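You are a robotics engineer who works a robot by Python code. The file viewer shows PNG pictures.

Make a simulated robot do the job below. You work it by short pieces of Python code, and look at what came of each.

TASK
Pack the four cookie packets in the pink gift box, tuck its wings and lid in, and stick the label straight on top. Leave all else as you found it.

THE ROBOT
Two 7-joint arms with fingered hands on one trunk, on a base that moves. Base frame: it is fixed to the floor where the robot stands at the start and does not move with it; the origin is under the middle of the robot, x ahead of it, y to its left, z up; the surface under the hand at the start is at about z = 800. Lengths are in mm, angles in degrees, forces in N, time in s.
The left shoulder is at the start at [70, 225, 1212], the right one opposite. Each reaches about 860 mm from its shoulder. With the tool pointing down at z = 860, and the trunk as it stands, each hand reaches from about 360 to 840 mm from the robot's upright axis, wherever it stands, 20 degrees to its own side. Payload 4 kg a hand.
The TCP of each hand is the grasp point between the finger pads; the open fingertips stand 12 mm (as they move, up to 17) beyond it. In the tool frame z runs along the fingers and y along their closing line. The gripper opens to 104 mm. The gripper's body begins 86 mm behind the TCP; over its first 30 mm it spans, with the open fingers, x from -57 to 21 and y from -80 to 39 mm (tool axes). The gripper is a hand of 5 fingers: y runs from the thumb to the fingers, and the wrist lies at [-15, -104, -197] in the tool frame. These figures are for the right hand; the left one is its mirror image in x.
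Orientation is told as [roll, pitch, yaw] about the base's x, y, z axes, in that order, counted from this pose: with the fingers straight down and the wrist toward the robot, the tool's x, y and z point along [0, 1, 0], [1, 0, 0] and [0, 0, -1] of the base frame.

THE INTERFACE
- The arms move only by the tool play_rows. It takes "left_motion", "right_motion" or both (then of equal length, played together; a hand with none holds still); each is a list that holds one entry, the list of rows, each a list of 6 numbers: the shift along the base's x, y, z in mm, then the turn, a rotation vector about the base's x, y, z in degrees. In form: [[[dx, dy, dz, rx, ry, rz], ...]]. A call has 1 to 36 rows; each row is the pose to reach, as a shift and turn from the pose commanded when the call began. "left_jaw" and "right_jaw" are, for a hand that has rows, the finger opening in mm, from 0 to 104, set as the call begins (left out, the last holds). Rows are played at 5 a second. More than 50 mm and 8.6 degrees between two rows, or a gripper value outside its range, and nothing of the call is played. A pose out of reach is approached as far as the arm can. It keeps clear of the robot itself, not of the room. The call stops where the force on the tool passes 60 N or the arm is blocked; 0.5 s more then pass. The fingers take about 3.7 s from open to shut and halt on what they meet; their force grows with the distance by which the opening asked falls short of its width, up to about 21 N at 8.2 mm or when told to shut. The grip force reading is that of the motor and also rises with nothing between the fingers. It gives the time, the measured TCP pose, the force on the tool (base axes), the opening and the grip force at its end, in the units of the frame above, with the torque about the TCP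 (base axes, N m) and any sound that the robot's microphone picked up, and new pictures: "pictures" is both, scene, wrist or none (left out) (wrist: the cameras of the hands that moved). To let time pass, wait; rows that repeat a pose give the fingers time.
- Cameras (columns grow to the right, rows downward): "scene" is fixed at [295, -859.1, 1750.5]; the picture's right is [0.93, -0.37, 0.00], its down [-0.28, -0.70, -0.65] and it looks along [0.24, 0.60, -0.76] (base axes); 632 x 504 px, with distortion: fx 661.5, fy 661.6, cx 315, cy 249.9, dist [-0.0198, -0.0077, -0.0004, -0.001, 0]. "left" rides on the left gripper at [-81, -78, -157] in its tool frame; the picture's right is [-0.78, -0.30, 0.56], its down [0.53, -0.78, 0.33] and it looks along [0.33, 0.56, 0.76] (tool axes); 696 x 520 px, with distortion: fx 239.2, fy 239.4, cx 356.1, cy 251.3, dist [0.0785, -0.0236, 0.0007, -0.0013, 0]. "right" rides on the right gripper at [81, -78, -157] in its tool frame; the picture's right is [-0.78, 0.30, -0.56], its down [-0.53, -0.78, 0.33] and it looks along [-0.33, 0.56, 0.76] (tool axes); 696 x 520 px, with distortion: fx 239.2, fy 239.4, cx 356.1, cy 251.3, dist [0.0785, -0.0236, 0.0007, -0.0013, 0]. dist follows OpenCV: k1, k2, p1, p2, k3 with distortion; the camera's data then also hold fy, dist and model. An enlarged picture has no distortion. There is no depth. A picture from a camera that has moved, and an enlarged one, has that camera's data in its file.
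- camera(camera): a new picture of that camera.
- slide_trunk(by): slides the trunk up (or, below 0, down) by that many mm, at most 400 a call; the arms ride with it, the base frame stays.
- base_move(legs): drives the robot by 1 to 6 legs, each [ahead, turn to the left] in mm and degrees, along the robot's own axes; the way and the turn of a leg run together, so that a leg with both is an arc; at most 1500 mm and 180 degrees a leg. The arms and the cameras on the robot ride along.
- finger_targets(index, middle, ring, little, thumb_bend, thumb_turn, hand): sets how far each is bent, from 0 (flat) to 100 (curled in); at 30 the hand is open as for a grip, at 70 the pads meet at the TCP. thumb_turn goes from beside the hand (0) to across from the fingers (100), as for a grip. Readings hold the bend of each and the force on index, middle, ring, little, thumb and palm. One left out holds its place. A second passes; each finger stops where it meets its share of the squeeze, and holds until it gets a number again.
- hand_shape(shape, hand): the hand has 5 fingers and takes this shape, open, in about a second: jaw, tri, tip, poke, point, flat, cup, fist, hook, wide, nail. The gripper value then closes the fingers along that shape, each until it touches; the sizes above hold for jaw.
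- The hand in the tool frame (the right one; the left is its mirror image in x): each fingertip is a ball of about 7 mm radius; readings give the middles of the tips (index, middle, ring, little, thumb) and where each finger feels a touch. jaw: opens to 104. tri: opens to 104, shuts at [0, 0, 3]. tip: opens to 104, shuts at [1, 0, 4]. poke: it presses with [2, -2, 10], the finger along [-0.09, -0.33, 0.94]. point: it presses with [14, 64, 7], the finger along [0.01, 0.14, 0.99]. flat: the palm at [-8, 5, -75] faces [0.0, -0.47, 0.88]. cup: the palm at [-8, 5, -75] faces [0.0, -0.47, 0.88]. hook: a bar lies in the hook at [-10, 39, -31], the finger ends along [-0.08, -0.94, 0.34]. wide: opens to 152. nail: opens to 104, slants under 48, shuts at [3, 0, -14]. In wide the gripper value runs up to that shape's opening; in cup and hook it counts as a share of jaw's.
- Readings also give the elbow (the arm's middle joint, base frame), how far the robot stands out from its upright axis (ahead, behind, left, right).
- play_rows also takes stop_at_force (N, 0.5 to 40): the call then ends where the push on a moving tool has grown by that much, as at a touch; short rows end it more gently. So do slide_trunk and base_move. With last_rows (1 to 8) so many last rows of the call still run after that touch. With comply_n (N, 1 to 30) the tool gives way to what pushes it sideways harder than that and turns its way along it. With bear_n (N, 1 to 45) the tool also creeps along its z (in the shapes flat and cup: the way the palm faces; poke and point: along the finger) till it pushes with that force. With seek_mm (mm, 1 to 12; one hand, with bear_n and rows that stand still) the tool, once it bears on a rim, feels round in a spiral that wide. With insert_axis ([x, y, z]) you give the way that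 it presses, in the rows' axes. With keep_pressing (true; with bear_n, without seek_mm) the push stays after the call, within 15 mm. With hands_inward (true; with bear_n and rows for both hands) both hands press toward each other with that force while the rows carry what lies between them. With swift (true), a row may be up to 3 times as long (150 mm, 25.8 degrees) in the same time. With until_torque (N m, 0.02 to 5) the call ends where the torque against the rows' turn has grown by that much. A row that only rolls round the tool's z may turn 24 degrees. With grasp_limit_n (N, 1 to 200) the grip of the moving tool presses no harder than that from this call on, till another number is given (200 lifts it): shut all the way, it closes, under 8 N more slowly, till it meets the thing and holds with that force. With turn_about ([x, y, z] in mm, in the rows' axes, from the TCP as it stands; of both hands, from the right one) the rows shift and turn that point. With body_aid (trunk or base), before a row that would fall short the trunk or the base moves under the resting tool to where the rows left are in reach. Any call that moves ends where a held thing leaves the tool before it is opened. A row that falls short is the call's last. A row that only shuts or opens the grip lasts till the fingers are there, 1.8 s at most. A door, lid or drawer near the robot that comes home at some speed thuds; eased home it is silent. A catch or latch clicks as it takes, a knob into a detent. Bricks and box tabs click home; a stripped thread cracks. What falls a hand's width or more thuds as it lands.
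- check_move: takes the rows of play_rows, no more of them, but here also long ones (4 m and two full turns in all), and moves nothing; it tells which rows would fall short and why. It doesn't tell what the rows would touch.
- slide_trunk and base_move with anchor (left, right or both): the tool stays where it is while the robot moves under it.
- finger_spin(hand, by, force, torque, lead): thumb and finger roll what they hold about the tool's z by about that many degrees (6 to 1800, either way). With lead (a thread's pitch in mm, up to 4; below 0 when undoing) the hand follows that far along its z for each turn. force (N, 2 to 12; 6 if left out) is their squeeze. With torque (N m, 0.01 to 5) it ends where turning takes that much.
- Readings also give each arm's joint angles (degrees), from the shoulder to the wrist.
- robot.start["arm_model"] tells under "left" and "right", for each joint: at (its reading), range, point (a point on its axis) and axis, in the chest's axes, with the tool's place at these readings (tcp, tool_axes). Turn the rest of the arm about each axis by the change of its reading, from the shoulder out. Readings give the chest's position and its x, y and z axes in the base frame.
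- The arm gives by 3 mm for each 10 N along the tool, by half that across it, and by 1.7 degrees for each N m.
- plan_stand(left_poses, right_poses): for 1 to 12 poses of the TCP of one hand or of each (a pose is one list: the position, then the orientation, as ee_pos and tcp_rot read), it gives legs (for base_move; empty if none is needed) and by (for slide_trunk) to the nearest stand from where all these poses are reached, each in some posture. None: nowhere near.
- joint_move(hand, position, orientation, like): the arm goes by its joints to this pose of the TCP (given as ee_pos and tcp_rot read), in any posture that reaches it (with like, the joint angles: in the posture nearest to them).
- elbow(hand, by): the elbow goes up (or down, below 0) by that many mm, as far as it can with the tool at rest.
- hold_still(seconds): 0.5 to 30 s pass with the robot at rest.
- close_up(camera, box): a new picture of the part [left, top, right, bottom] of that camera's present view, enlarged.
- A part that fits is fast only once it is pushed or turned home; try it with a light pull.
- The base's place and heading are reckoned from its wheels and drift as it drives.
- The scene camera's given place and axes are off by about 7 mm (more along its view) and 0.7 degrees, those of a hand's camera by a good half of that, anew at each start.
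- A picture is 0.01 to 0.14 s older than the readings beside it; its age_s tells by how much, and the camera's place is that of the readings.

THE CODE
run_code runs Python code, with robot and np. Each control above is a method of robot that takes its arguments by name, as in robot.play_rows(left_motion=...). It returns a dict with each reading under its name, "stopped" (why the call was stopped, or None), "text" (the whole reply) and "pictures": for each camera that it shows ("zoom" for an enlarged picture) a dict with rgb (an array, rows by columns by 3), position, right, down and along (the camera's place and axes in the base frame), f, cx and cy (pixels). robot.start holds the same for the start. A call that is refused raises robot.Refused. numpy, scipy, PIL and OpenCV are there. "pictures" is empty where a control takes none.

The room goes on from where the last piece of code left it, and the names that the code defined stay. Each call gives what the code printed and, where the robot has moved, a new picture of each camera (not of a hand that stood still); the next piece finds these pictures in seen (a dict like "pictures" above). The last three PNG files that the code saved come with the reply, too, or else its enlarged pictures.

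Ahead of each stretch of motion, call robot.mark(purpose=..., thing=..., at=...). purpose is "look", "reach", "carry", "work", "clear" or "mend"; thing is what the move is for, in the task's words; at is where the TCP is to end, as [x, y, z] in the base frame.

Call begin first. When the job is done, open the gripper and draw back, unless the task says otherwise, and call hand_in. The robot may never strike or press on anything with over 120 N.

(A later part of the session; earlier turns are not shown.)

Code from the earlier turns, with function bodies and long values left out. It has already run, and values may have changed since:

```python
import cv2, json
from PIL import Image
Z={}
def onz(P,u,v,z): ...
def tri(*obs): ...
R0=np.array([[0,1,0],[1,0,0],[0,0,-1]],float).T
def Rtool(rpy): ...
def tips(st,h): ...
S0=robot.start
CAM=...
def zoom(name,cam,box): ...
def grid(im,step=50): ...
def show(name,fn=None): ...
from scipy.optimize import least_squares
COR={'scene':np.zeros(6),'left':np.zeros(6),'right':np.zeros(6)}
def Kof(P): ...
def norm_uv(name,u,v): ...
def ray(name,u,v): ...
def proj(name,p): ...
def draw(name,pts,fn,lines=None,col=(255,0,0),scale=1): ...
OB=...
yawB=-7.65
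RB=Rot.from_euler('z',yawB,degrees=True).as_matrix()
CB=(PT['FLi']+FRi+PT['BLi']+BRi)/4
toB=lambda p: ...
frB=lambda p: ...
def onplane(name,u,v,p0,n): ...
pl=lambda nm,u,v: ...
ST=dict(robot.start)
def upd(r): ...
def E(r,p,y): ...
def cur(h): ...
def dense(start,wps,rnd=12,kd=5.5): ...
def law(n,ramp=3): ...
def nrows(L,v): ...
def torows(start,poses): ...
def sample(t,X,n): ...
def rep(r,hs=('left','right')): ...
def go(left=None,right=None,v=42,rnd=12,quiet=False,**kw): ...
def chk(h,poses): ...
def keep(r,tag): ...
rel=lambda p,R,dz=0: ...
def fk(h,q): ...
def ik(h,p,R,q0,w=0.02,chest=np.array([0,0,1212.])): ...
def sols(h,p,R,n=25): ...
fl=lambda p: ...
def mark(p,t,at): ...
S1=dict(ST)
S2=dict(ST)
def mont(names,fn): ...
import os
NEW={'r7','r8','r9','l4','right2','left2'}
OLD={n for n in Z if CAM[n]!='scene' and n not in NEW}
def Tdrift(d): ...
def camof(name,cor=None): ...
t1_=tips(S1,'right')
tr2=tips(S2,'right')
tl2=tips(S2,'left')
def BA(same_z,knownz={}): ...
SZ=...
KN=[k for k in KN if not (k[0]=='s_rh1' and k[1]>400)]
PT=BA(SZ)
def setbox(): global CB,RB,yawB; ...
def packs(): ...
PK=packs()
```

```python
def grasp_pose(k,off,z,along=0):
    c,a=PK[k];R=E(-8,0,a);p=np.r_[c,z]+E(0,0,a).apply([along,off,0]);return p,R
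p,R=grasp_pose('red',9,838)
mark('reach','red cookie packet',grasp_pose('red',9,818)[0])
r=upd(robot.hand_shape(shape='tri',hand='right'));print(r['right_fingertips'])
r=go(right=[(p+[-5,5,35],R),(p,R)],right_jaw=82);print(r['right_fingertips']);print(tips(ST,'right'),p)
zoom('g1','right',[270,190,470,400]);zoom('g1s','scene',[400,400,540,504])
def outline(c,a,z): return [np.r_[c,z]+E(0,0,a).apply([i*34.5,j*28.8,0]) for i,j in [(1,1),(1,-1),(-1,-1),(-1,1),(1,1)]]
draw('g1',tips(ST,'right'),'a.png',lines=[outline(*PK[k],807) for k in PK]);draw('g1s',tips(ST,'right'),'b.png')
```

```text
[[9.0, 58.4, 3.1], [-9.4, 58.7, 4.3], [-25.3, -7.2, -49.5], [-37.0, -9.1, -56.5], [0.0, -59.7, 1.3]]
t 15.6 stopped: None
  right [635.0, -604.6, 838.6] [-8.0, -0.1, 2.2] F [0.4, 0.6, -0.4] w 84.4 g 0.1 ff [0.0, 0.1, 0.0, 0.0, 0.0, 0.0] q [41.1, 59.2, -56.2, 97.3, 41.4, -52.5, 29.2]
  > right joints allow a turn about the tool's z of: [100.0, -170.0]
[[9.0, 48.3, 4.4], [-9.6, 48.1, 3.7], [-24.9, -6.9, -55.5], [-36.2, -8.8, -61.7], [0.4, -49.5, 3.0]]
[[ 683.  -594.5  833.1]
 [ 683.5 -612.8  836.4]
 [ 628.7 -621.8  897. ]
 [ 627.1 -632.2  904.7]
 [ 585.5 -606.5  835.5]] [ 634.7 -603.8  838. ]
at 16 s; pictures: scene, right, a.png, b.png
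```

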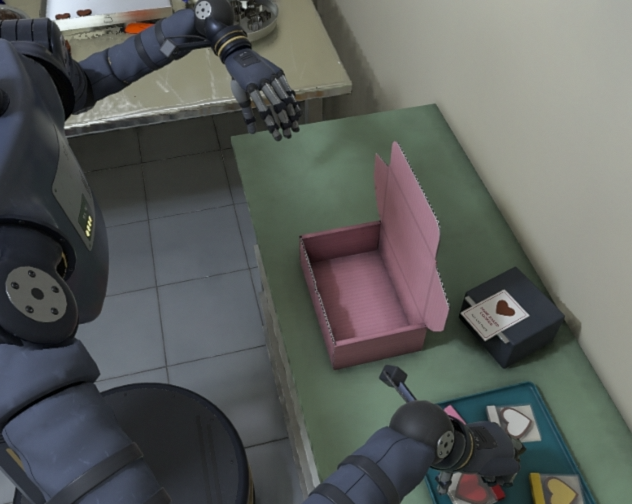

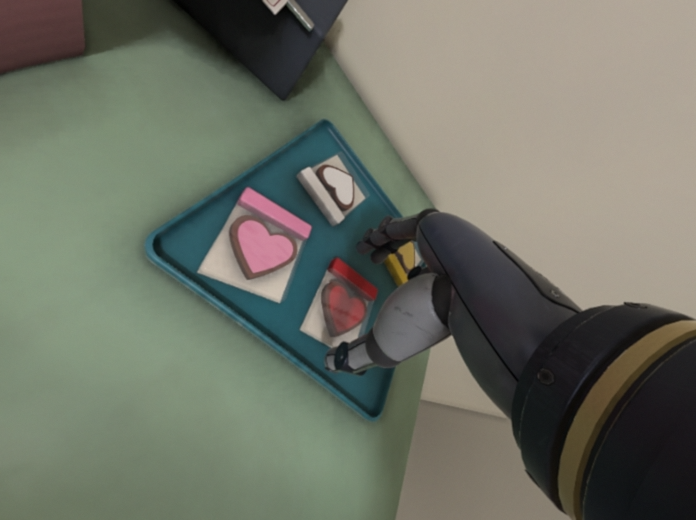

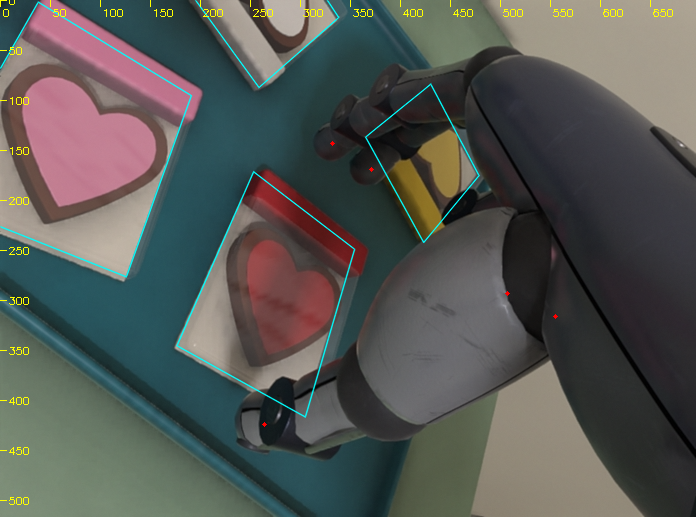

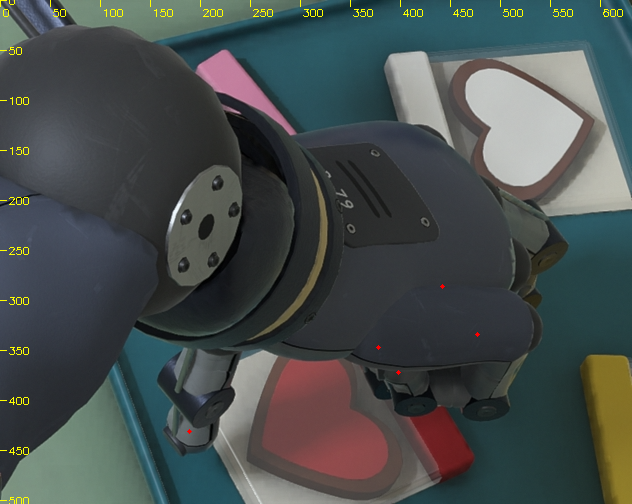

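```python
def grasp_pose(k,off,z,along=0,lean=-4):
    c,a=PK[k];R=E(lean,0,a);p=np.r_[c,z]+E(0,0,a).apply([along,off,0]);return p,R
def rows(h,poses,quiet=False,**kw):
    r=upd(robot.play_rows(**{h+'_motion':[torows(cur(h),poses)]},**kw))
    if not quiet: rep(r,[h])
    return r
r=rows('right',[grasp_pose('red',9,z,0.5,l) for z,l in [(833,-7),(828,-5.5),(824,-4.5),(821.5,-4),(820,-4),(818.5,-4),(817,-4),(815.5,-4),(814,-4),(812.5,-4)]],stop_at_force=2.5)
print(tips(ST,'right'))
```

```text
t 18.3 stopped: stopped in row 10 (right hand): the force on the tool changed by as much as was asked; the commanded pose now lies on the row's line, as far along as the tool got
  right [635.2, -603.7, 815.9] [-4.1, 0.1, 1.8] F [-0.4, -0.8, 1.0] w 84.3 g 0.1 ff [0.8, 0.0, 0.1, 0.1, 0.0, 0.0] q [39.2, 58.3, -56.0, 93.5, 44.6, -47.7, 27.6]
  > right_touch: [[12.8, 51.7, 10.9], -, -, -, -]
  > right joints allow a turn about the tool's z of: [110.0, -120.0]
  > stopped in row 10 (right hand): the force on the tool changed by as much as was asked; the commanded pose now lies on the row's line, as far along as the tool got
[[ 683.2 -593.5  810.8]
 [ 683.6 -612.   812.8]
 [ 629.1 -624.8  873.1]
 [ 627.5 -635.7  880. ]
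 [ 585.7 -605.1  813. ]]
at 18 s; pictures: scene, right
```

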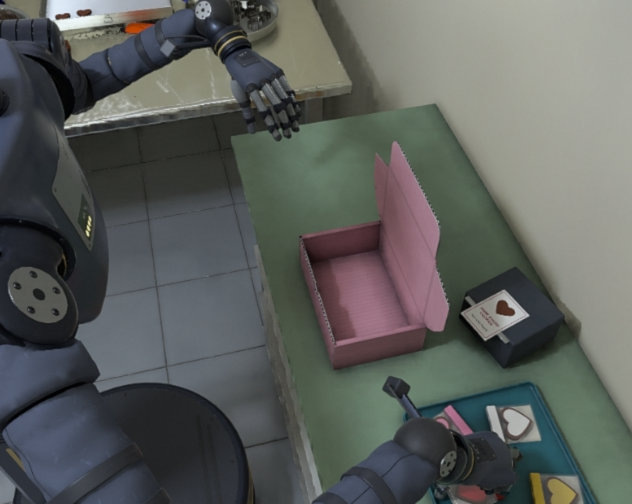

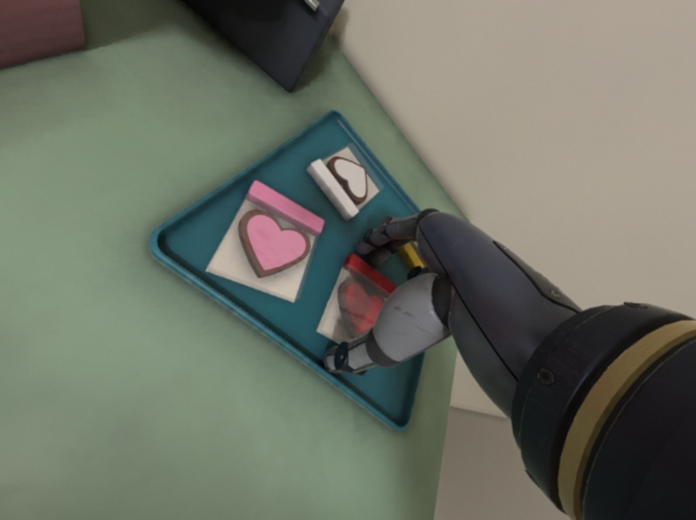

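```python
g=grasp_pose('red',9,816.8,0.5)
r=rows('right',[g,g],right_jaw=55,grasp_limit_n=4);print(r['right_fingertips'])
```

```text
t 19.1 stopped: None
  right [636.3, -604.1, 816.2] [-4.1, 0.1, 1.8] F [-0.1, 0.5, 0.6] w 70.2 g 3.9 ff [0.8, 1.5, 0.1, 0.0, 2.0, 0.0] q [39.3, 58.3, -56.0, 93.5, 44.8, -47.9, 27.5]
  > right_touch: [[9.0, 35.6, 5.1], [-9.4, 34.1, 3.9], -, -, [-0.1, -36.9, 2.9]]
  > right joints allow a turn about the tool's z of: [110.0, -120.0]
[[8.4, 40.1, 4.6], [-8.5, 40.1, 3.6], [-25.0, -7.3, -56.2], [-35.7, -8.2, -61.9], [0.7, -42.6, 2.4]]
at 19 s; pictures: scene, right
```

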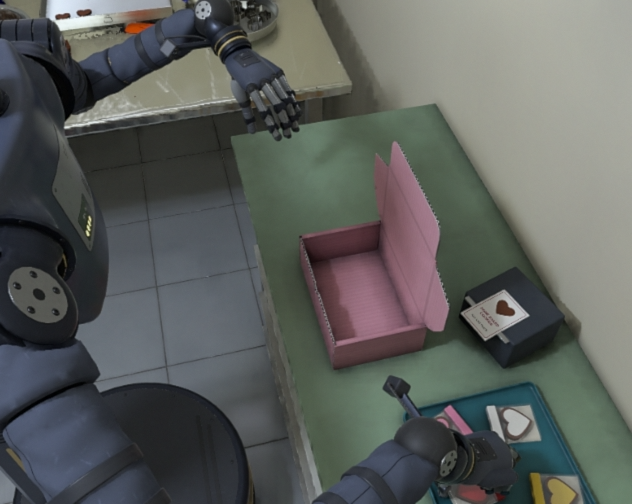

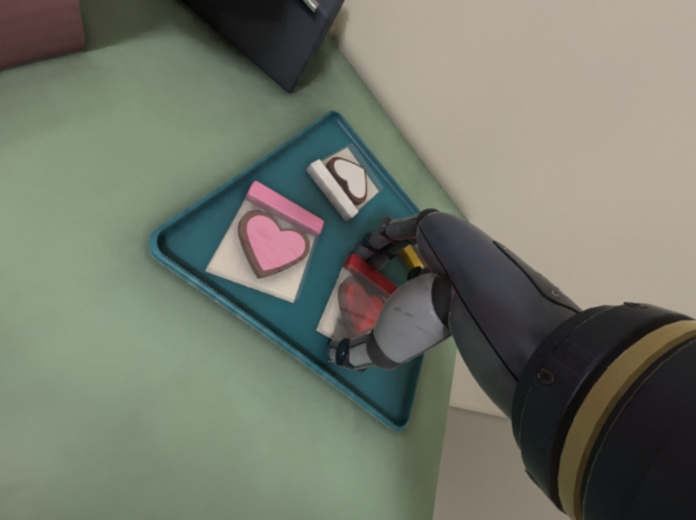

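```python
def BP(x,y,z,r=0,p=0,yw=0): return frB([x,y,z]),E(r,p,yw+yawB)
mark('carry','red cookie packet',frB([17,38,818]))
c=toB(cur('right')[0])
r=go(right=[BP(c[0]-3,c[1]+2,850,-4,0,10),BP(-22,-220,915,-4,0,45),BP(-15,-50,915,-5,0,85),BP(8,38,900,-6,0,90)],rnd=20)
keep(robot.camera(camera='left'),'3')
zoom('a','left',[290,130,480,340]);zoom('b','scene',[285,170,455,370]);mont(['a','b'],'a.png')
```

```text
t 22.9 stopped: None
  right [629.0, -220.1, 900.3] [-5.7, 0.0, 82.9] F [-0.1, 0.4, 0.2] w 67.2 g 4.2 ff [1.6, 2.1, 0.1, 0.1, 3.6, 0.0] q [59.3, 21.7, -67.6, 90.5, 76.2, -64.6, -34.2]
  > right_touch: [[8.7, 33.9, 3.9], [-8.8, 33.7, 4.8], -, -, [-0.1, -37.5, 3.0]]
  > right joints allow a turn about the tool's z of: [120.0, -140.0]
at 23 s; pictures: scene, right, a.png
```

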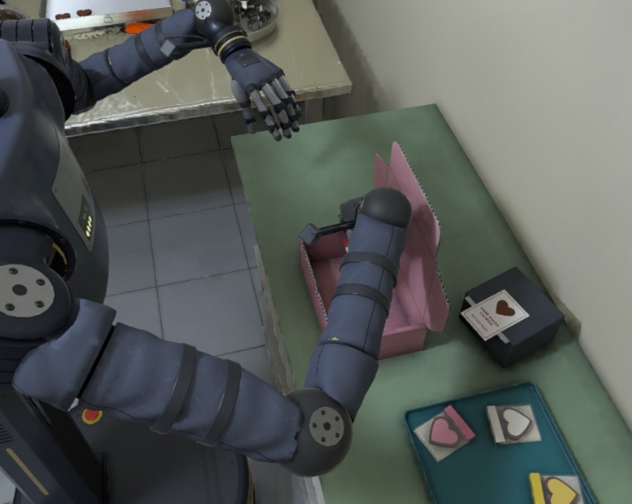

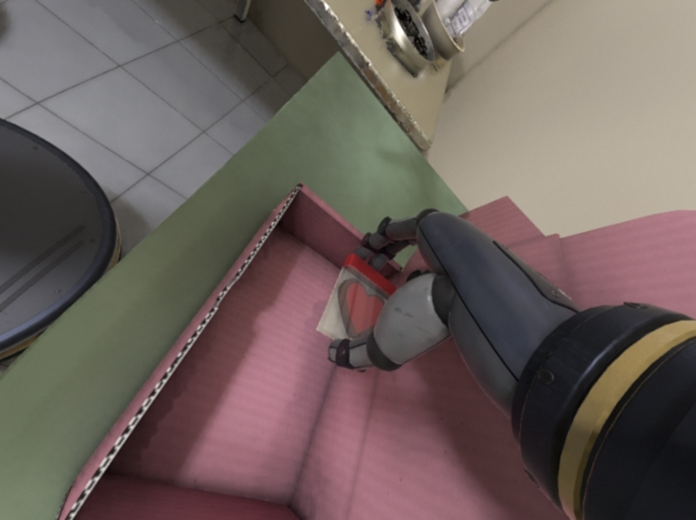

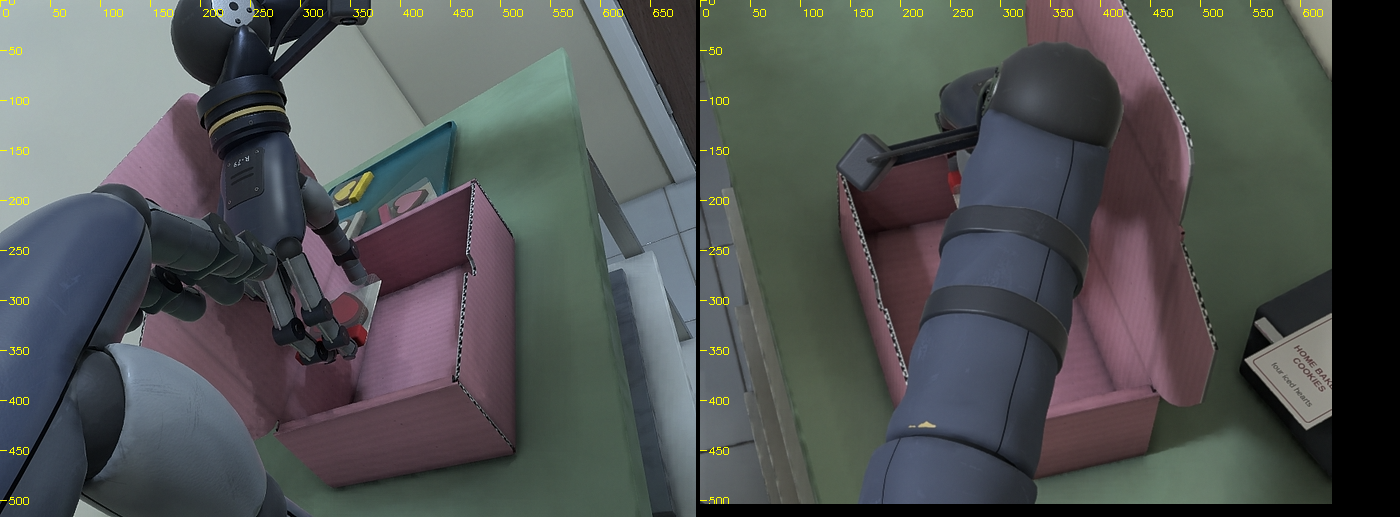

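```python
w,e=tri(('b',361,108),('a',223,35));print(toB(w),e, 60/Z['b']['f']*np.linalg.norm(w-camof('b')[0]))
keep(seen,'3')
print(toB(onz('right3',301,184,875)),toB(PT['FLo']))
```

```text
[   5.1  -69.  1099.5] [1.2 1.2] 31.789922472873357
[-73. 115. 875.] [-74.8 116.7 875. ]
at 23 s; pictures: none, as the robot has not moved
```

```python
r=go(right=[BP(16,39,850,-6,0,90),BP(17,39,817.5,-5,0,90)],v=18);print(toB(cur('right')[0]))
```

```text
t 24.9 stopped: None
  right [636.6, -218.7, 816.3] [-5.2, -0.1, 82.4] F [-0.5, -0.8, 0.6] w 67.2 g 3.7 ff [1.5, 2.0, 0.0, 0.1, 3.6, 0.2] q [53.3, 19.1, -70.4, 80.7, 75.2, -57.3, -42.8]
  > right_touch: [[8.9, 34.9, 3.5], [-8.4, 33.8, 3.7], -, -, [0.1, -37.1, 3.6]]
  > right joints allow a turn about the tool's z of: [130.0, -100.0]
[ 16.   40.8 816.3]
at 25 s; pictures: scene, right
```

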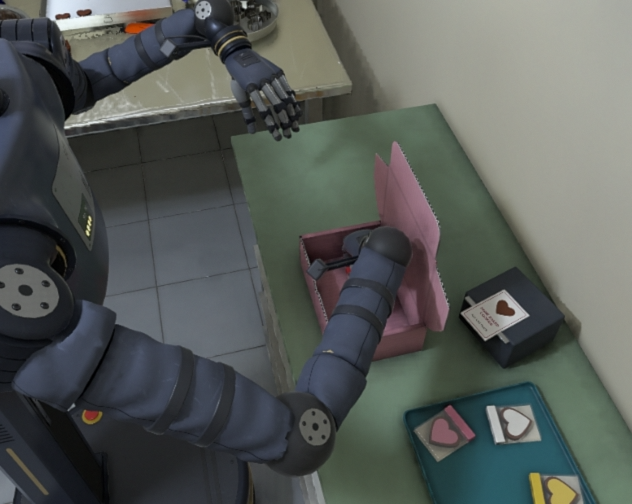

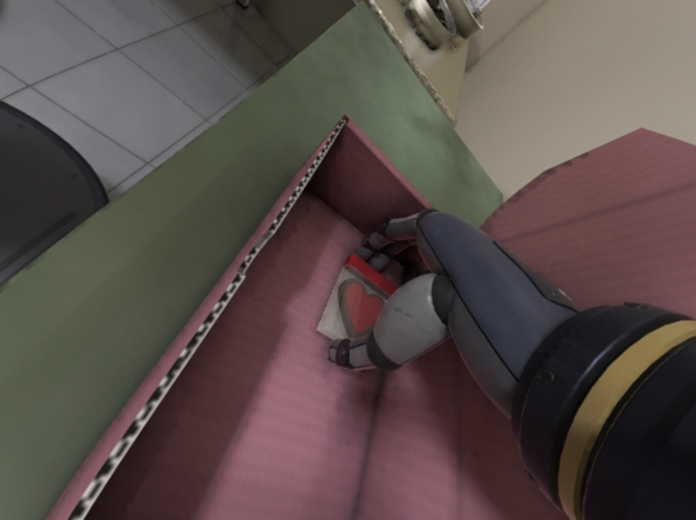

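```python
mark('clear','red cookie packet',frB([10,38,900]))
c=cur('right');r=rows('right',[c,(c[0]+[0,0,1],c[1])],right_jaw=76,quiet=True);print(r['right_gripper_width'])
p,R=grasp_pose('pink',-1,836,2)
mark('reach','pink cookie packet',grasp_pose('pink',-1,817,2)[0])
r=go(right=[BP(13,38,860,-6,0,90),BP(0,20,905,-6,0,88),BP(-20,-150,908,-4,0,55),(p+[-8,5,45],R),(p,R)],rnd=16)
keep(robot.camera(camera='right'),'4')
def totool(st,h,p): return (np.array(p)-st[h+'_ee_pos'])@Rtool(st[h+'_tcp_rot'])
for nm,u,v,x in [('iDIP',483,305,-15),('iPIP',459,248,-18),('iMCP',412,125,-13),('mPIP',497,182,0),('mDIP',497,256,2),('tIP',138,363,-9),('tMCP',165,255,0),('tCMC',210,125,0),('cam',93,82,-86)]:
    print(nm,totool(S0,'left',onplane('s_lh',u,v,np.array(S0['left_ee_pos'])+[5.3,5.5+x,0],np.array([0,1.,0]))-[5.3,5.5,0]))
zoom('g1','right',[270,190,470,400]);draw('g1',tips(ST,'right'),'a.png',lines=[outline(*PK[k],805.5) for k in PK])
```

```text
75.4
t 29.9 stopped: None
  right [640.1, -524.7, 835.2] [-3.7, 0.0, 10.5] F [-0.3, -0.4, -0.1] w 75.4 g 0.0 ff [0.0, 0.0, 0.0, 0.0, 0.1, 0.1] q [41.6, 53.7, -57.1, 99.7, 43.8, -53.2, 25.8]
  > right joints allow a turn about the tool's z of: [150.0, -170.0]
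iDIP [-15.1  51.8 -12.2]
iPIP [-18.   42.2 -37.5]
iMCP [-12.9  28.9 -79.7]
mPIP [ -0.   61.6 -42.9]
mDIP [  1.9  63.5 -14.5]
tIP [ -8.9 -53.2 -17.1]
tMCP [  0.2 -40.7 -45.3]
tCMC [  0.2 -26.1 -85.3]
cam [ -85.6  -85.9 -170.3]
at 30 s; pictures: scene, right, a.png
```

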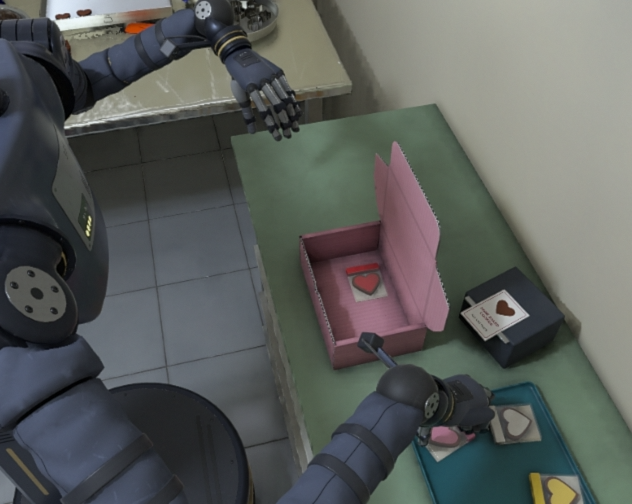

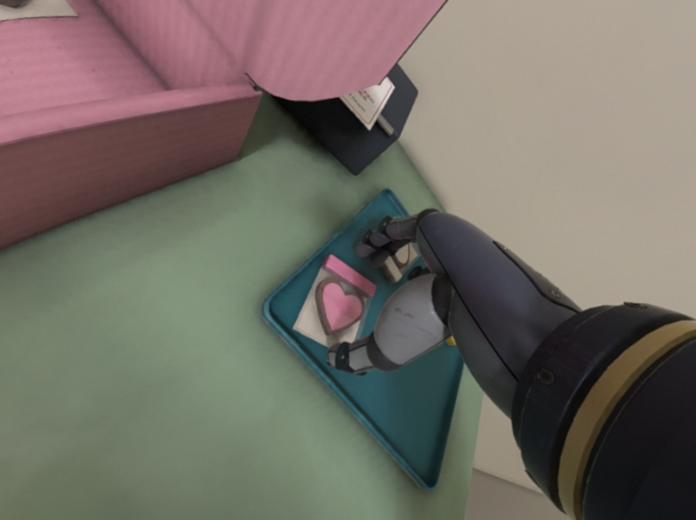

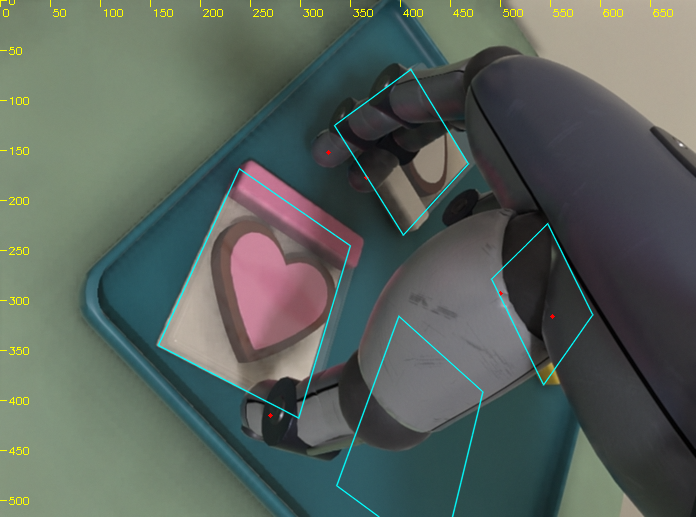

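```python
def pick(k,off,along=1.0,lean=-4,z=816.8):
    z0=cur('right')[0][2]
    r=rows('right',[grasp_pose(k,off,z0+(z-z0)*u,along,lean) for u in (.24,.48,.7,.88,1)],stop_at_force=3)
    if r['stopped']: return r
    g=grasp_pose(k,off,z,along,lean)
    return rows('right',[g],right_jaw=55,grasp_limit_n=4)
r=pick('pink',-1)
zoom('b','scene',[320,240,420,320]);show('b')
```

```text
t 31.2 stopped: None
  right [639.8, -526.1, 818.4] [-4.4, -0.1, 10.3] F [1.4, -0.9, 0.2] w 75.1 g 0.1 ff [0.0, 0.1, 0.1, 0.0, 0.7, 0.1] q [40.0, 52.9, -57.5, 98.3, 41.3, -51.4, 26.5]
  > right_touch: [-, -, -, -, [3.3, -51.8, 5.6]]
  > right joints allow a turn about the tool's z of: [100.0, -170.0]
t 32.0 stopped: None
  right [639.2, -526.3, 817.6] [-3.8, 0.0, 10.4] F [-0.9, -0.9, 1.1] w 68.1 g 4.3 ff [1.5, 1.8, 0.0, 0.0, 3.7, 0.0] q [39.9, 52.9, -57.4, 98.1, 41.9, -51.2, 26.2]
  > right_touch: [[8.6, 35.3, 3.5], [-8.7, 34.9, 3.0], -, -, [-0.7, -36.3, 3.0]]
  > right joints allow a turn about the tool's z of: [100.0, -170.0]
at 32 s; pictures: scene, right, b.png
```

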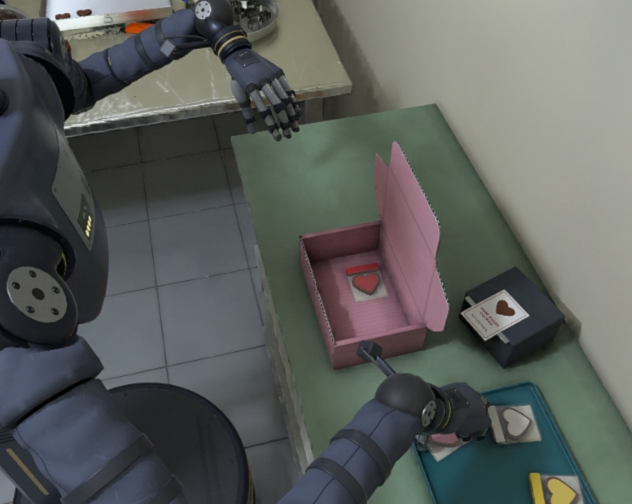

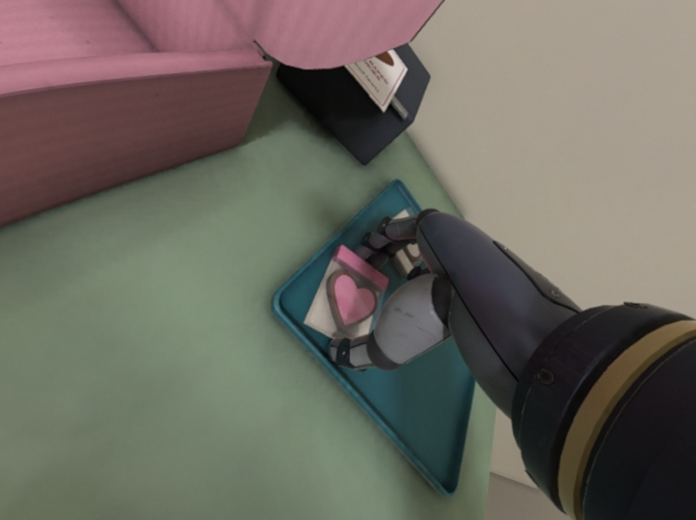

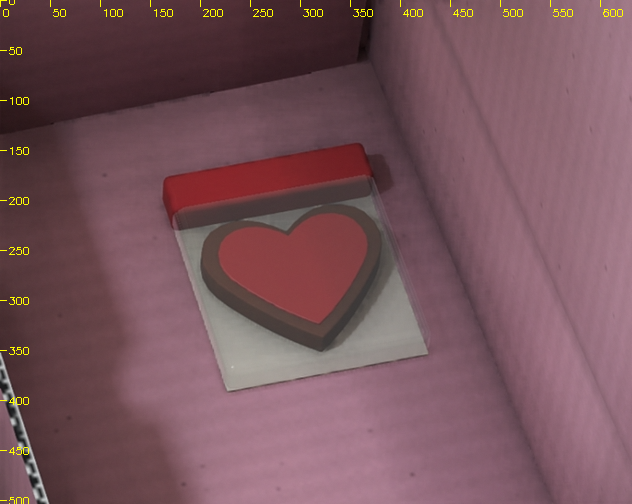

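```python
a,b=toB(onz('b',227,391,807)),toB(onz('b',428,354,807));print(a,b,toB(onz('b',371,59,806.8)))
y2=(a[1]+b[1])/2-54;print(y2);assert -52<y2<-44
mark('carry','pink cookie packet',frB([26,y2,818]))
c=toB(cur('right')[0])
r=go(right=[BP(c[0]-3,c[1]+2,860,-4,0,20),BP(-15,-185,912,-4,0,55),BP(0,-70,912,-6,0,86),BP(18,y2,885,-7,0,90),BP(25,y2,845,-7,0,90),BP(26,y2,819,-7,0,90)],rnd=12,v=36);print(toB(cur('right')[0]))
zoom('a','left',[290,130,480,340]);show('a')
```

```text
[ -2.1   2.2 807. ] [ 55.3   0.6 807. ] [ 73.  106.7 806.8]
-52.60008643350389
Traceback (most recent call last):
  File "code28", line 3, in <module>
    y2=(a[1]+b[1])/2-54;print(y2);assert -52<y2<-44
                                         ^^^^^^^^^^
AssertionError
at 32 s; pictures: none, as the robot has not moved
```

```python
y2=-47.5
mark('carry','pink cookie packet',frB([26,y2,818]))
c=toB(cur('right')[0])
r=go(right=[BP(c[0]-3,c[1]+2,860,-4,0,20),BP(-15,-185,912,-4,0,55),BP(0,-66,912,-6,0,86),BP(18,y2+3,885,-7,0,90),BP(25,y2+1,845,-7,0,90),BP(26,y2,819,-7,0,90)],rnd=12,v=36);print(toB(cur('right')[0]))
zoom('a','left',[290,130,480,340]);show('a')
```

```text
t 35.9 stopped: None
  right [634.0, -307.3, 817.0] [-7.1, -0.1, 82.4] F [0.1, 0.8, -0.2] w 67.7 g 3.7 ff [1.6, 2.2, 0.1, 0.1, 3.9, 0.2] q [51.1, 30.5, -66.6, 85.5, 80.3, -57.6, -51.4]
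  > right_touch: [[9.2, 35.0, 4.2], [-9.1, 34.8, 3.8], -, -, [0.6, -36.0, 2.6]]
  > right joints allow a turn about the tool's z of: [160.0, -140.0]
[ 24.7 -47.4 817. ]
at 36 s; pictures: scene, right, a.png
```

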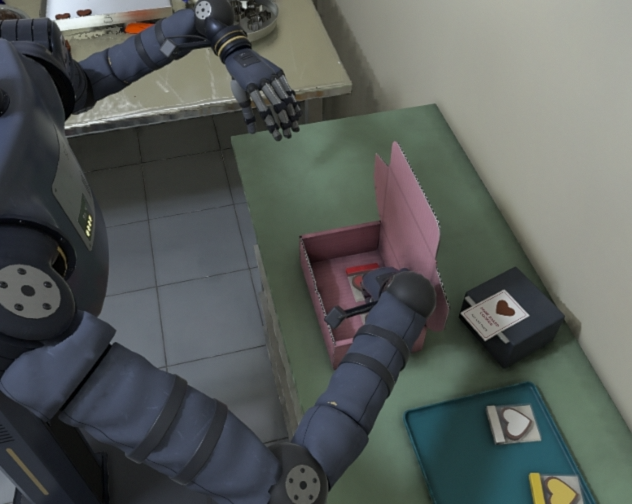

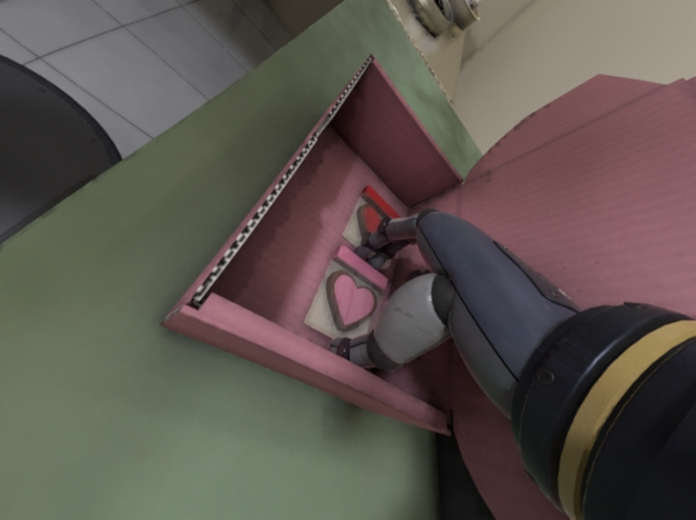

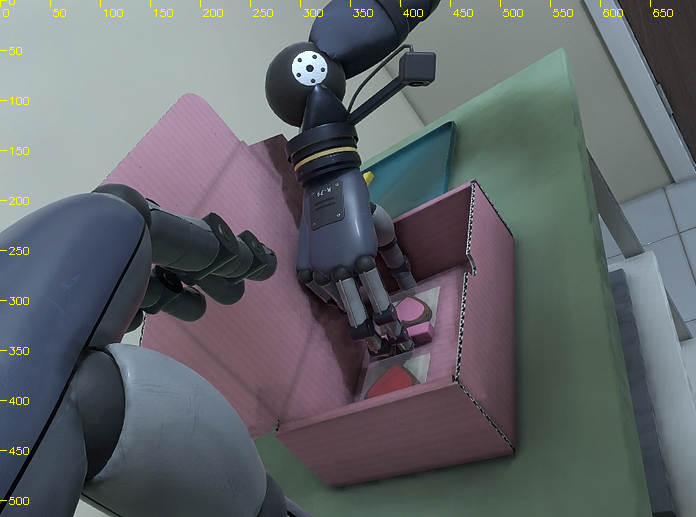

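```python
from scipy.spatial import cKDTree
from scipy.optimize import brentq
MCP=np.array([[11,29,-80],[-9,31,-77],[-28,28,-82],[-46,24,-89],[0,-26,-88]],float)
LEN=[(44,27,19),(47,29,19),(45,27,19),(37,22,18),(45,32,21)]
def chain(i,tip):
    L=LEN[i];d=np.array(tip,float)-MCP[i];D=np.linalg.norm(d[1:]);sg=1 if i<4 else -1
    def pts(b):
        an=np.array([0,b,1.8*b]);return np.vstack([[0,0],np.cumsum(np.stack([-sg*np.sin(an),np.cos(an)],1)*np.array(L)[:,None],0)])
    b=0 if D>=sum(L) else (brentq(lambda b:np.linalg.norm(pts(b)[-1])-D,0,2.0) if D>np.linalg.norm(pts(2.0)[-1]) else 2.0)
    P=pts(b);z=P[:,0]+1j*P[:,1];z=z*(d[1]+1j*d[2])/z[-1]
    return MCP[i]+np.stack([np.r_[0,np.cumsum(L)]/sum(L)*d[0],z.real,z.imag],1)
def handmodel(h,ft):
    ft=np.array(ft,float)*([1,1,1] if h=='right' else [-1,1,1]);S=[];N=[]
    def cap(a,b,r1,r2,nm):
        n=max(2,int(np.linalg.norm(np.array(a)-b)/5))
        for u in np.linspace(0,1,n): S.append(np.r_[np.array(a)*(1-u)+np.array(b)*u,r1+(r2-r1)*u]);N.append(nm)
    for i,nm in enumerate(['index','middle','ring','little','thumb']):
        c=chain(i,ft[i]);rr=[10,9.5,8.5,7.3] if i<4 else [15,12,9.5,7.8]
        for j in range(3): cap(c[j],c[j+1],rr[j],rr[j+1],nm+str(j))
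    for x in (10,-3,-17,-31,-44): cap([x,22,-85],[-15+(x+15)*.75,-38,-116],13,17,'palm')
    cap([-15,-54,-130],[-15,-104,-197],37,33,'wrist');cap([86,-86,-170],[86,-86,-171],22,22,'cam');cap([15,-65,-145],[86,-86,-170],7,7,'stalk')
    S=np.array(S)
    if h=='left': S[:,0]*=-1
    return S,np.array(N)
ZR=874.;XH=73.8;LL=145.;WY=104.8
WP=np.array([[0,0],[11,4],[18,7],[32,19.5],[47.5,40],[60.3,63.5],[60.3,115],[0,137]])
def lidframe(phi):
    a=np.radians(phi);return np.array([-np.sin(a),0,np.cos(a)]),np.array([-np.cos(a),0,-np.sin(a)])  # along the lid, inward normal
def wingpt(side,phi,al,w,s,out=0):
    e,n=lidframe(phi);a=np.radians(al);Y=np.array([0,side,0.]);return np.array([XH,side*WY,ZR])+s*e+w*(np.cos(a)*Y+np.sin(a)*n)+out*(np.sin(a)*Y-np.cos(a)*n)
def lidpt(phi,s,y,out=0):
    e,n=lidframe(phi);return np.array([XH,y,ZR])+s*e-out*n
def flappt(phi,be,f,y,out=0):
    e,n=lidframe(phi+be);return lidpt(phi,LL,y)+f*e-out*n
FP=np.array([[0,100],[36,100],[49,97],[58,89],[63,75],[63,-75],[58,-89],[49,-97],[36,-100],[0,-100]],float)
def inside(poly,step=4):
    lo,hi=poly.min(0),poly.max(0);g=np.array([(a,b) for a in np.arange(lo[0],hi[0]+.1,step) for b in np.arange(lo[1],hi[1]+.1,step) if cv2.pointPolygonTest(poly.astype(np.float32),(float(a),float(b)),False)>=0])
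    return np.vstack([g]+[np.linspace(poly[i-1],poly[i],20) for i in range(len(poly))])
WG=inside(WP);FG=inside(FP);LG=inside(np.array([[0,-105],[0,105],[LL,105],[LL,-105.]]))
def lin(f,G): o=f(0,0);return o+G[:,:1]*(f(1,0)-o)+G[:,1:]*(f(0,1)-o)
def rect(xs,ys,zs): return np.array([(x,y,z) for x in xs for y in ys for z in zs],float)
ar=lambda a,b:np.linspace(a,b,max(2,int(abs(b-a)/4)))
WALLS=np.vstack([rect([-75,-72,73],ar(-116,116),ar(803,ZR)),rect(ar(-75,75),[-116.5,-108,108,116.5],ar(803,ZR))])
Rl=E(0,0,8.95).as_matrix();DISP=toB(rect(ar(0,106),ar(0,118),[820,850,875])@Rl.T+[*PT['disp'][:2],0]);LAB=toB(rect(ar(0,90),ar(0,60),[876.5])@Rl.T+[*PT['labNR'][:2],0])
def world(phi=0,aL=0,aR=0,be=0):
    return {k:cKDTree(frB(v)) for k,v in {'walls':WALLS,'lid':lin(lambda a,b:lidpt(phi,a,b),LG),'wingL':lin(lambda a,b:wingpt(1,phi,aL,a,b),WG),'wingR':lin(lambda a,b:wingpt(-1,phi,aR,a,b),WG),'flap':lin(lambda a,b:flappt(phi,be,a,b),FG),'disp':DISP,'label':LAB}.items()}
def placed(hm,pose): return hm[0][:,:3]@(pose[1].as_matrix()@R0).T+pose[0]
def clear(hm,poses,W,lim=25):
    best={}
    for i,ps in enumerate(poses):
        P=placed(hm,ps);Wi=W[i] if isinstance(W,list) else W
        for k,d in [(k,T.query(P)[0]-hm[0][:,3]-1.3) for k,T in Wi.items()]+[('table',P[:,2]-hm[0][:,3]-800.5)]:
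            j=d.argmin()
            if k not in best or d[j]<best[k][0]: best[k]=(round(float(d[j]),1),str(hm[1][j]),i)
    return {k:v for k,v in best.items() if v[0]<lim}
def pathposes(h,wps,rnd=12,n=40,start=None): return sample(*dense(start or cur(h),wps,rnd),n)
hm=handmodel('right',ST['right_fingertips']);W0=world()
for lean,off in [(-4,0),(0,-6),(3,-6),(4,-8)]: print(lean,off,clear(hm,[grasp_pose('white',off,z,1,lean) for z in (817,840,870,900)],W0,40))
p,R=grasp_pose('white',-7,836,1,3)
wp=[BP(22,-46,860,-7,0,90),BP(8,-60,905,-6,0,88),BP(-8,-200,908,-3,0,70),BP(50,-300,900,0,0,40),BP(140,-305,875,3,0,0),(p,R)]
print(toB(p),clear(hm,pathposes('right',wp,16),W0))
```

```text
-4 0 {'wingR': (-2.7, 'cam', 0), 'table': (5.4, 'index2', 0)}
0 -6 {'wingR': (2.0, 'cam', 0), 'table': (5.3, 'middle2', 0)}
3 -6 {'wingR': (8.3, 'cam', 0), 'table': (4.8, 'middle2', 0)}
4 -8 {'wingR': (12.4, 'cam', 0), 'table': (4.7, 'middle2', 0)}
[ 163.5 -282.1  836. ] {'walls': (-1.5, 'thumb0', 0), 'lid': (1.8, 'palm', 0), 'wingR': (12.6, 'wrist', 0), 'flap': (21.2, 'wrist', 3), 'table': (9.2, 'index2', 0)}
at 36 s; pictures: none, as the robot has not moved
```

```python
mark('clear','pink cookie packet',frB([8,-55,905]))
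c=cur('right');r=rows('right',[(c[0]+[0,0,0.5],c[1])],right_jaw=74,quiet=True);print(r['right_gripper_width'],r['right_finger forces'])
p,R=grasp_pose('white',-9,836,1,4)
wp=[BP(22,-45,860,-7,0,90),BP(8,-55,905,-6,0,88),BP(-8,-200,908,-3,0,70),BP(50,-305,900,0,0,40),BP(140,-310,875,4,0,0),(p,R)]
print(clear(hm,pathposes('right',wp,16)[3:],W0))
mark('reach','white cookie packet',grasp_pose('white',-9,817,1)[0])
r=go(right=wp,rnd=16)
zoom('g1','right',[270,190,470,400]);draw('g1',tips(ST,'right'),'a.png',lines=[outline(*PK[k],805.5) for k in ['white','yellow']])
```

```text
72.5 [0.0, 0.1, 0.0, 0.1, 0.0, 0.1]
{'walls': (3.2, 'thumb1', 0), 'lid': (6.4, 'palm', 0), 'wingR': (17.2, 'wrist', 0), 'flap': (20.9, 'wrist', 0), 'table': (23.7, 'middle2', 36)}
t 41.3 stopped: None
  right [741.2, -560.0, 836.2] [4.0, 0.4, -15.9] F [0.6, 0.2, -0.4] w 73.8 g 0.0 ff [0.0, 0.0, 0.0, 0.0, 0.0, 0.0] q [52.0, 40.5, -58.6, 74.8, 40.8, -55.5, 43.5]
  > right joints allow a turn about the tool's z of: [100.0, -80.0]
at 41 s; pictures: scene, right, a.png
```

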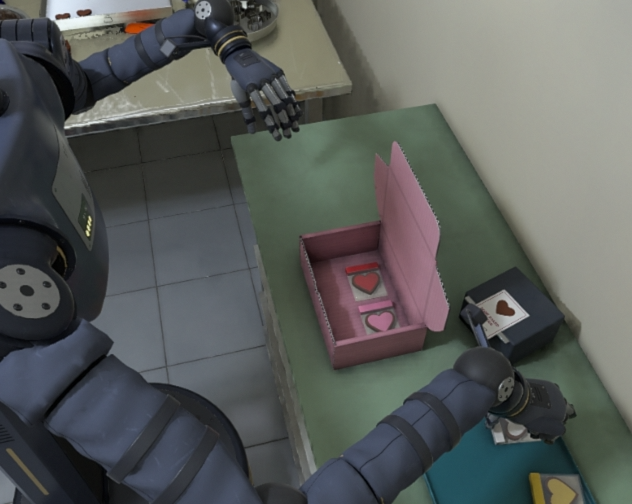

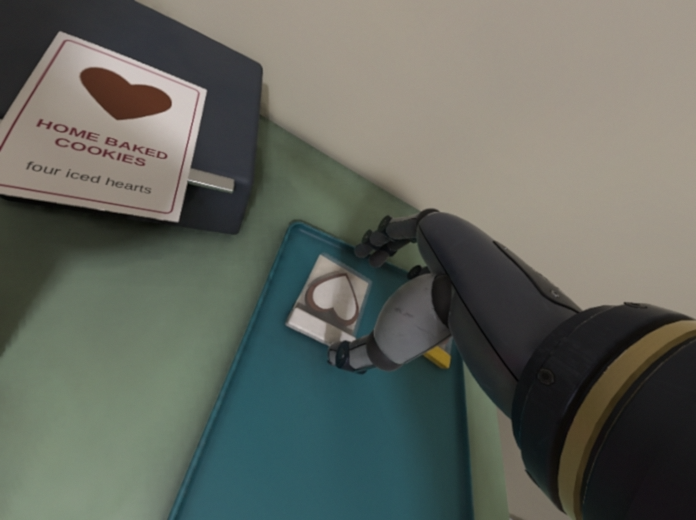

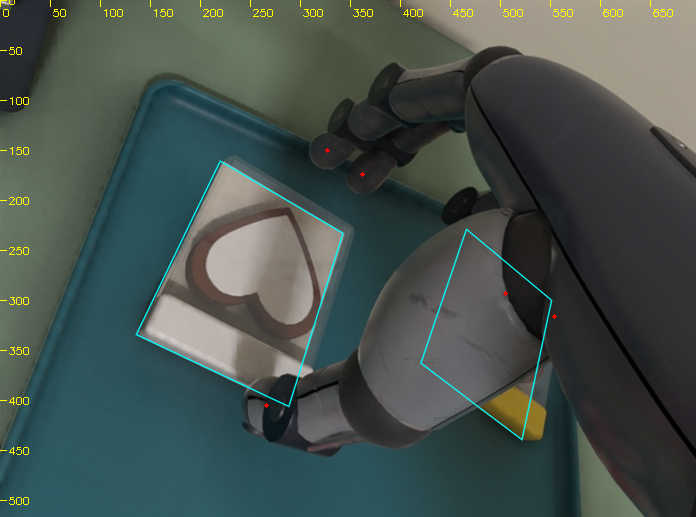

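```python
keep(seen,'5');zoom('lab3','right',[0,20,280,245]);show('lab3')
zoom('b','scene',[320,255,425,345]);show('b')
def pick(k,off,along=1.0,lean=-4,z=816.8,jaw=None):
    z0=cur('right')[0][2]
    r=rows('right',[grasp_pose(k,off,z0+(z-z0)*u,along,lean) for u in (.24,.48,.7,.88,1)],stop_at_force=3,**({'right_jaw':jaw} if jaw else {}))
    if r['stopped']: return r
    g=grasp_pose(k,off,z,along,lean)
    return rows('right',[g],right_jaw=55,grasp_limit_n=4)
r=pick('white',-9,1,4,816.5,jaw=80)
```

```text
t 42.6 stopped: None
  right [740.5, -558.4, 817.8] [4.0, -0.2, -15.9] F [-0.8, -0.1, 1.1] w 79.9 g 0.0 ff [0.0, 0.4, 0.0, 0.1, 0.0, 0.0] q [50.3, 39.6, -58.8, 73.2, 39.0, -52.9, 44.0]
  > right_touch: [-, [-12.0, 46.8, 12.0], -, -, -]
  > right joints allow a turn about the tool's z of: [90.0, -70.0]
t 43.3 stopped: None
  right [742.3, -561.7, 815.6] [3.9, -0.3, -16.5] F [0.2, -0.2, 0.9] w 68.8 g 4.2 ff [1.2, 1.0, 0.0, 0.1, 2.0, 0.0] q [50.3, 39.4, -58.8, 72.9, 38.6, -53.0, 44.5]
  > right_touch: [[7.9, 36.8, 3.9], [-11.2, 37.4, 6.1], -, -, [0.0, -36.4, 3.7]]
  > right joints allow a turn about the tool's z of: [90.0, -70.0]
at 43 s; pictures: scene, right, lab3.png, b.png
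```

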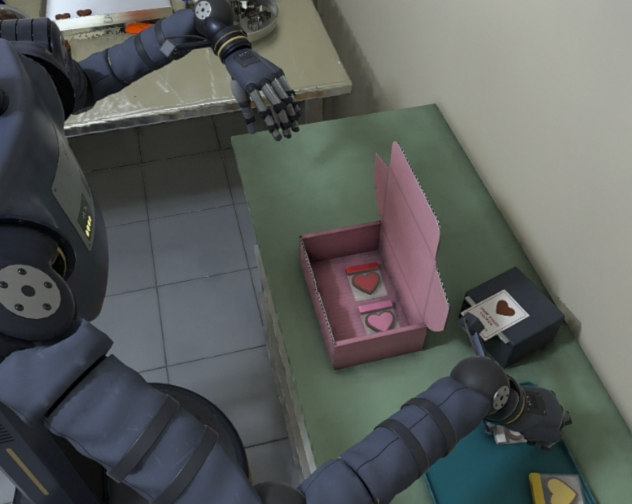

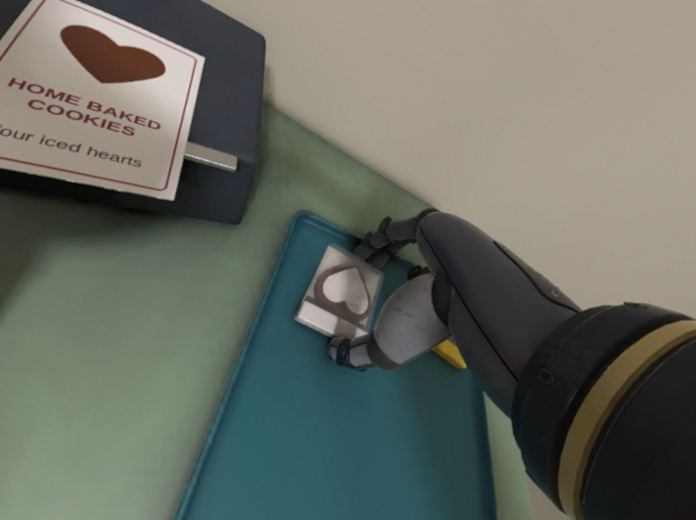

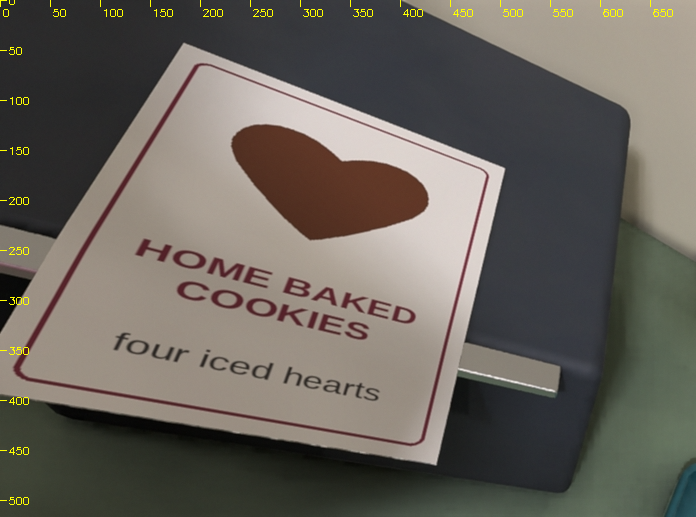

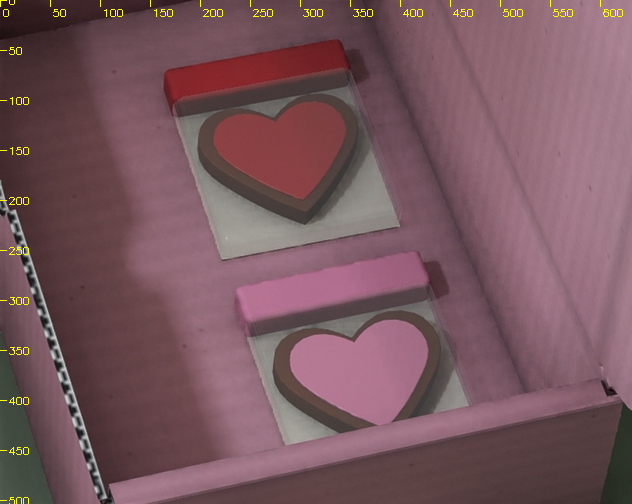

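```python
print('pink front edge',toB(onz('b',246,336,807)),toB(onz('b',289,444,807)))
c=toB(cur('right')[0]);hm=handmodel('right',ST['right_fingertips'])
wp=[BP(c[0]-2,c[1]-6,850,4,0,-8),BP(130,-312,880,4,0,5),BP(45,-305,905,3,0,40),BP(-22,-200,915,3,0,72),BP(-26,10,912,3,0,90),BP(-25,38,880,3,0,90),BP(-24.5,39,845,4,0,90),BP(-24,39,818,4,0,90)]
print(clear(hm,pathposes('right',wp,14),W0))
mark('carry','white cookie packet',wp[-1][0])
r=go(right=wp,rnd=14,v=38);print(toB(cur('right')[0]))
```

```text
pink front edge [ -3.  -25.5 807. ] [ -1.8 -65.9 807. ]
{'walls': (-0.0, 'middle0', 39), 'wingR': (15.7, 'cam', 0), 'table': (5.7, 'middle2', 39)}
t 48.6 stopped: None
  right [596.0, -213.3, 820.9] [4.0, 0.0, 83.3] F [-0.9, -0.2, 4.4] w 66.5 g 4.3 ff [1.8, 2.3, 0.0, 0.0, 4.1, 0.1] q [52.8, 19.3, -70.3, 82.2, 80.8, -62.7, -39.8]
  > right_touch: [[9.2, 35.7, 3.8], [-8.7, 35.3, 4.4], -, -, [0.8, -35.9, 3.3]]
  > right joints allow a turn about the tool's z of: [130.0, -100.0]
[-24.9  41.  820.9]
at 49 s; pictures: scene, right
```

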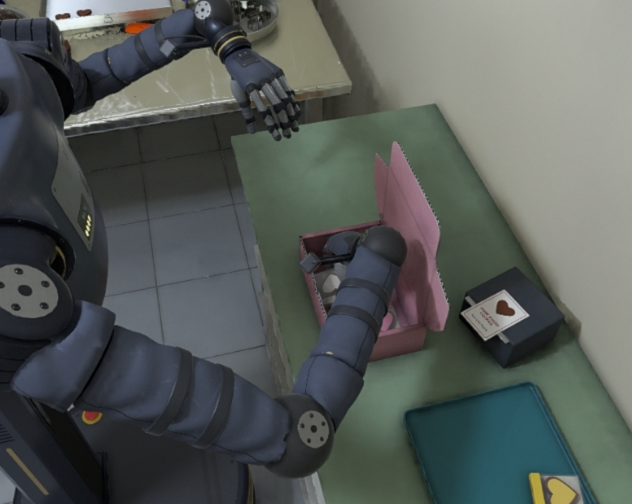

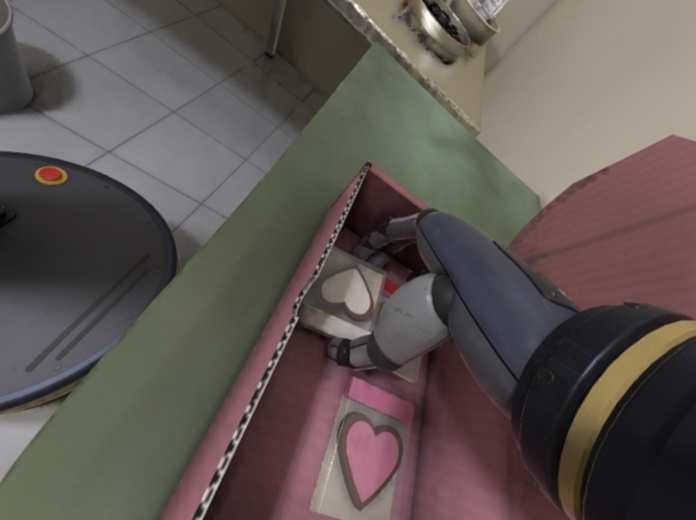

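```python
r=robot.camera(camera='left');print(r['text'],[k for k in r])
zoom('a','left',[350,190,470,330]);zoom('b','right',[270,200,460,420]);mont(['a','b'],'a.png')
zoom('c','scene',[295,225,395,325]);show('c')
print(ST['chest position'],ST['right_moment'],ST['right_fingertips'])
```

```text
taken ['stopped', 'text', 'taken', 'pictures']
[116.2, -182.2, 1212.4] [0.03, -0.02, -0.01] [[9.1, 40.7, 3.8], [-7.3, 39.5, 4.3], [-25.0, -6.1, -61.5], [-35.7, -7.4, -67.2], [-0.1, -42.3, 2.8]]
at 49 s; pictures: a.png, c.png
```

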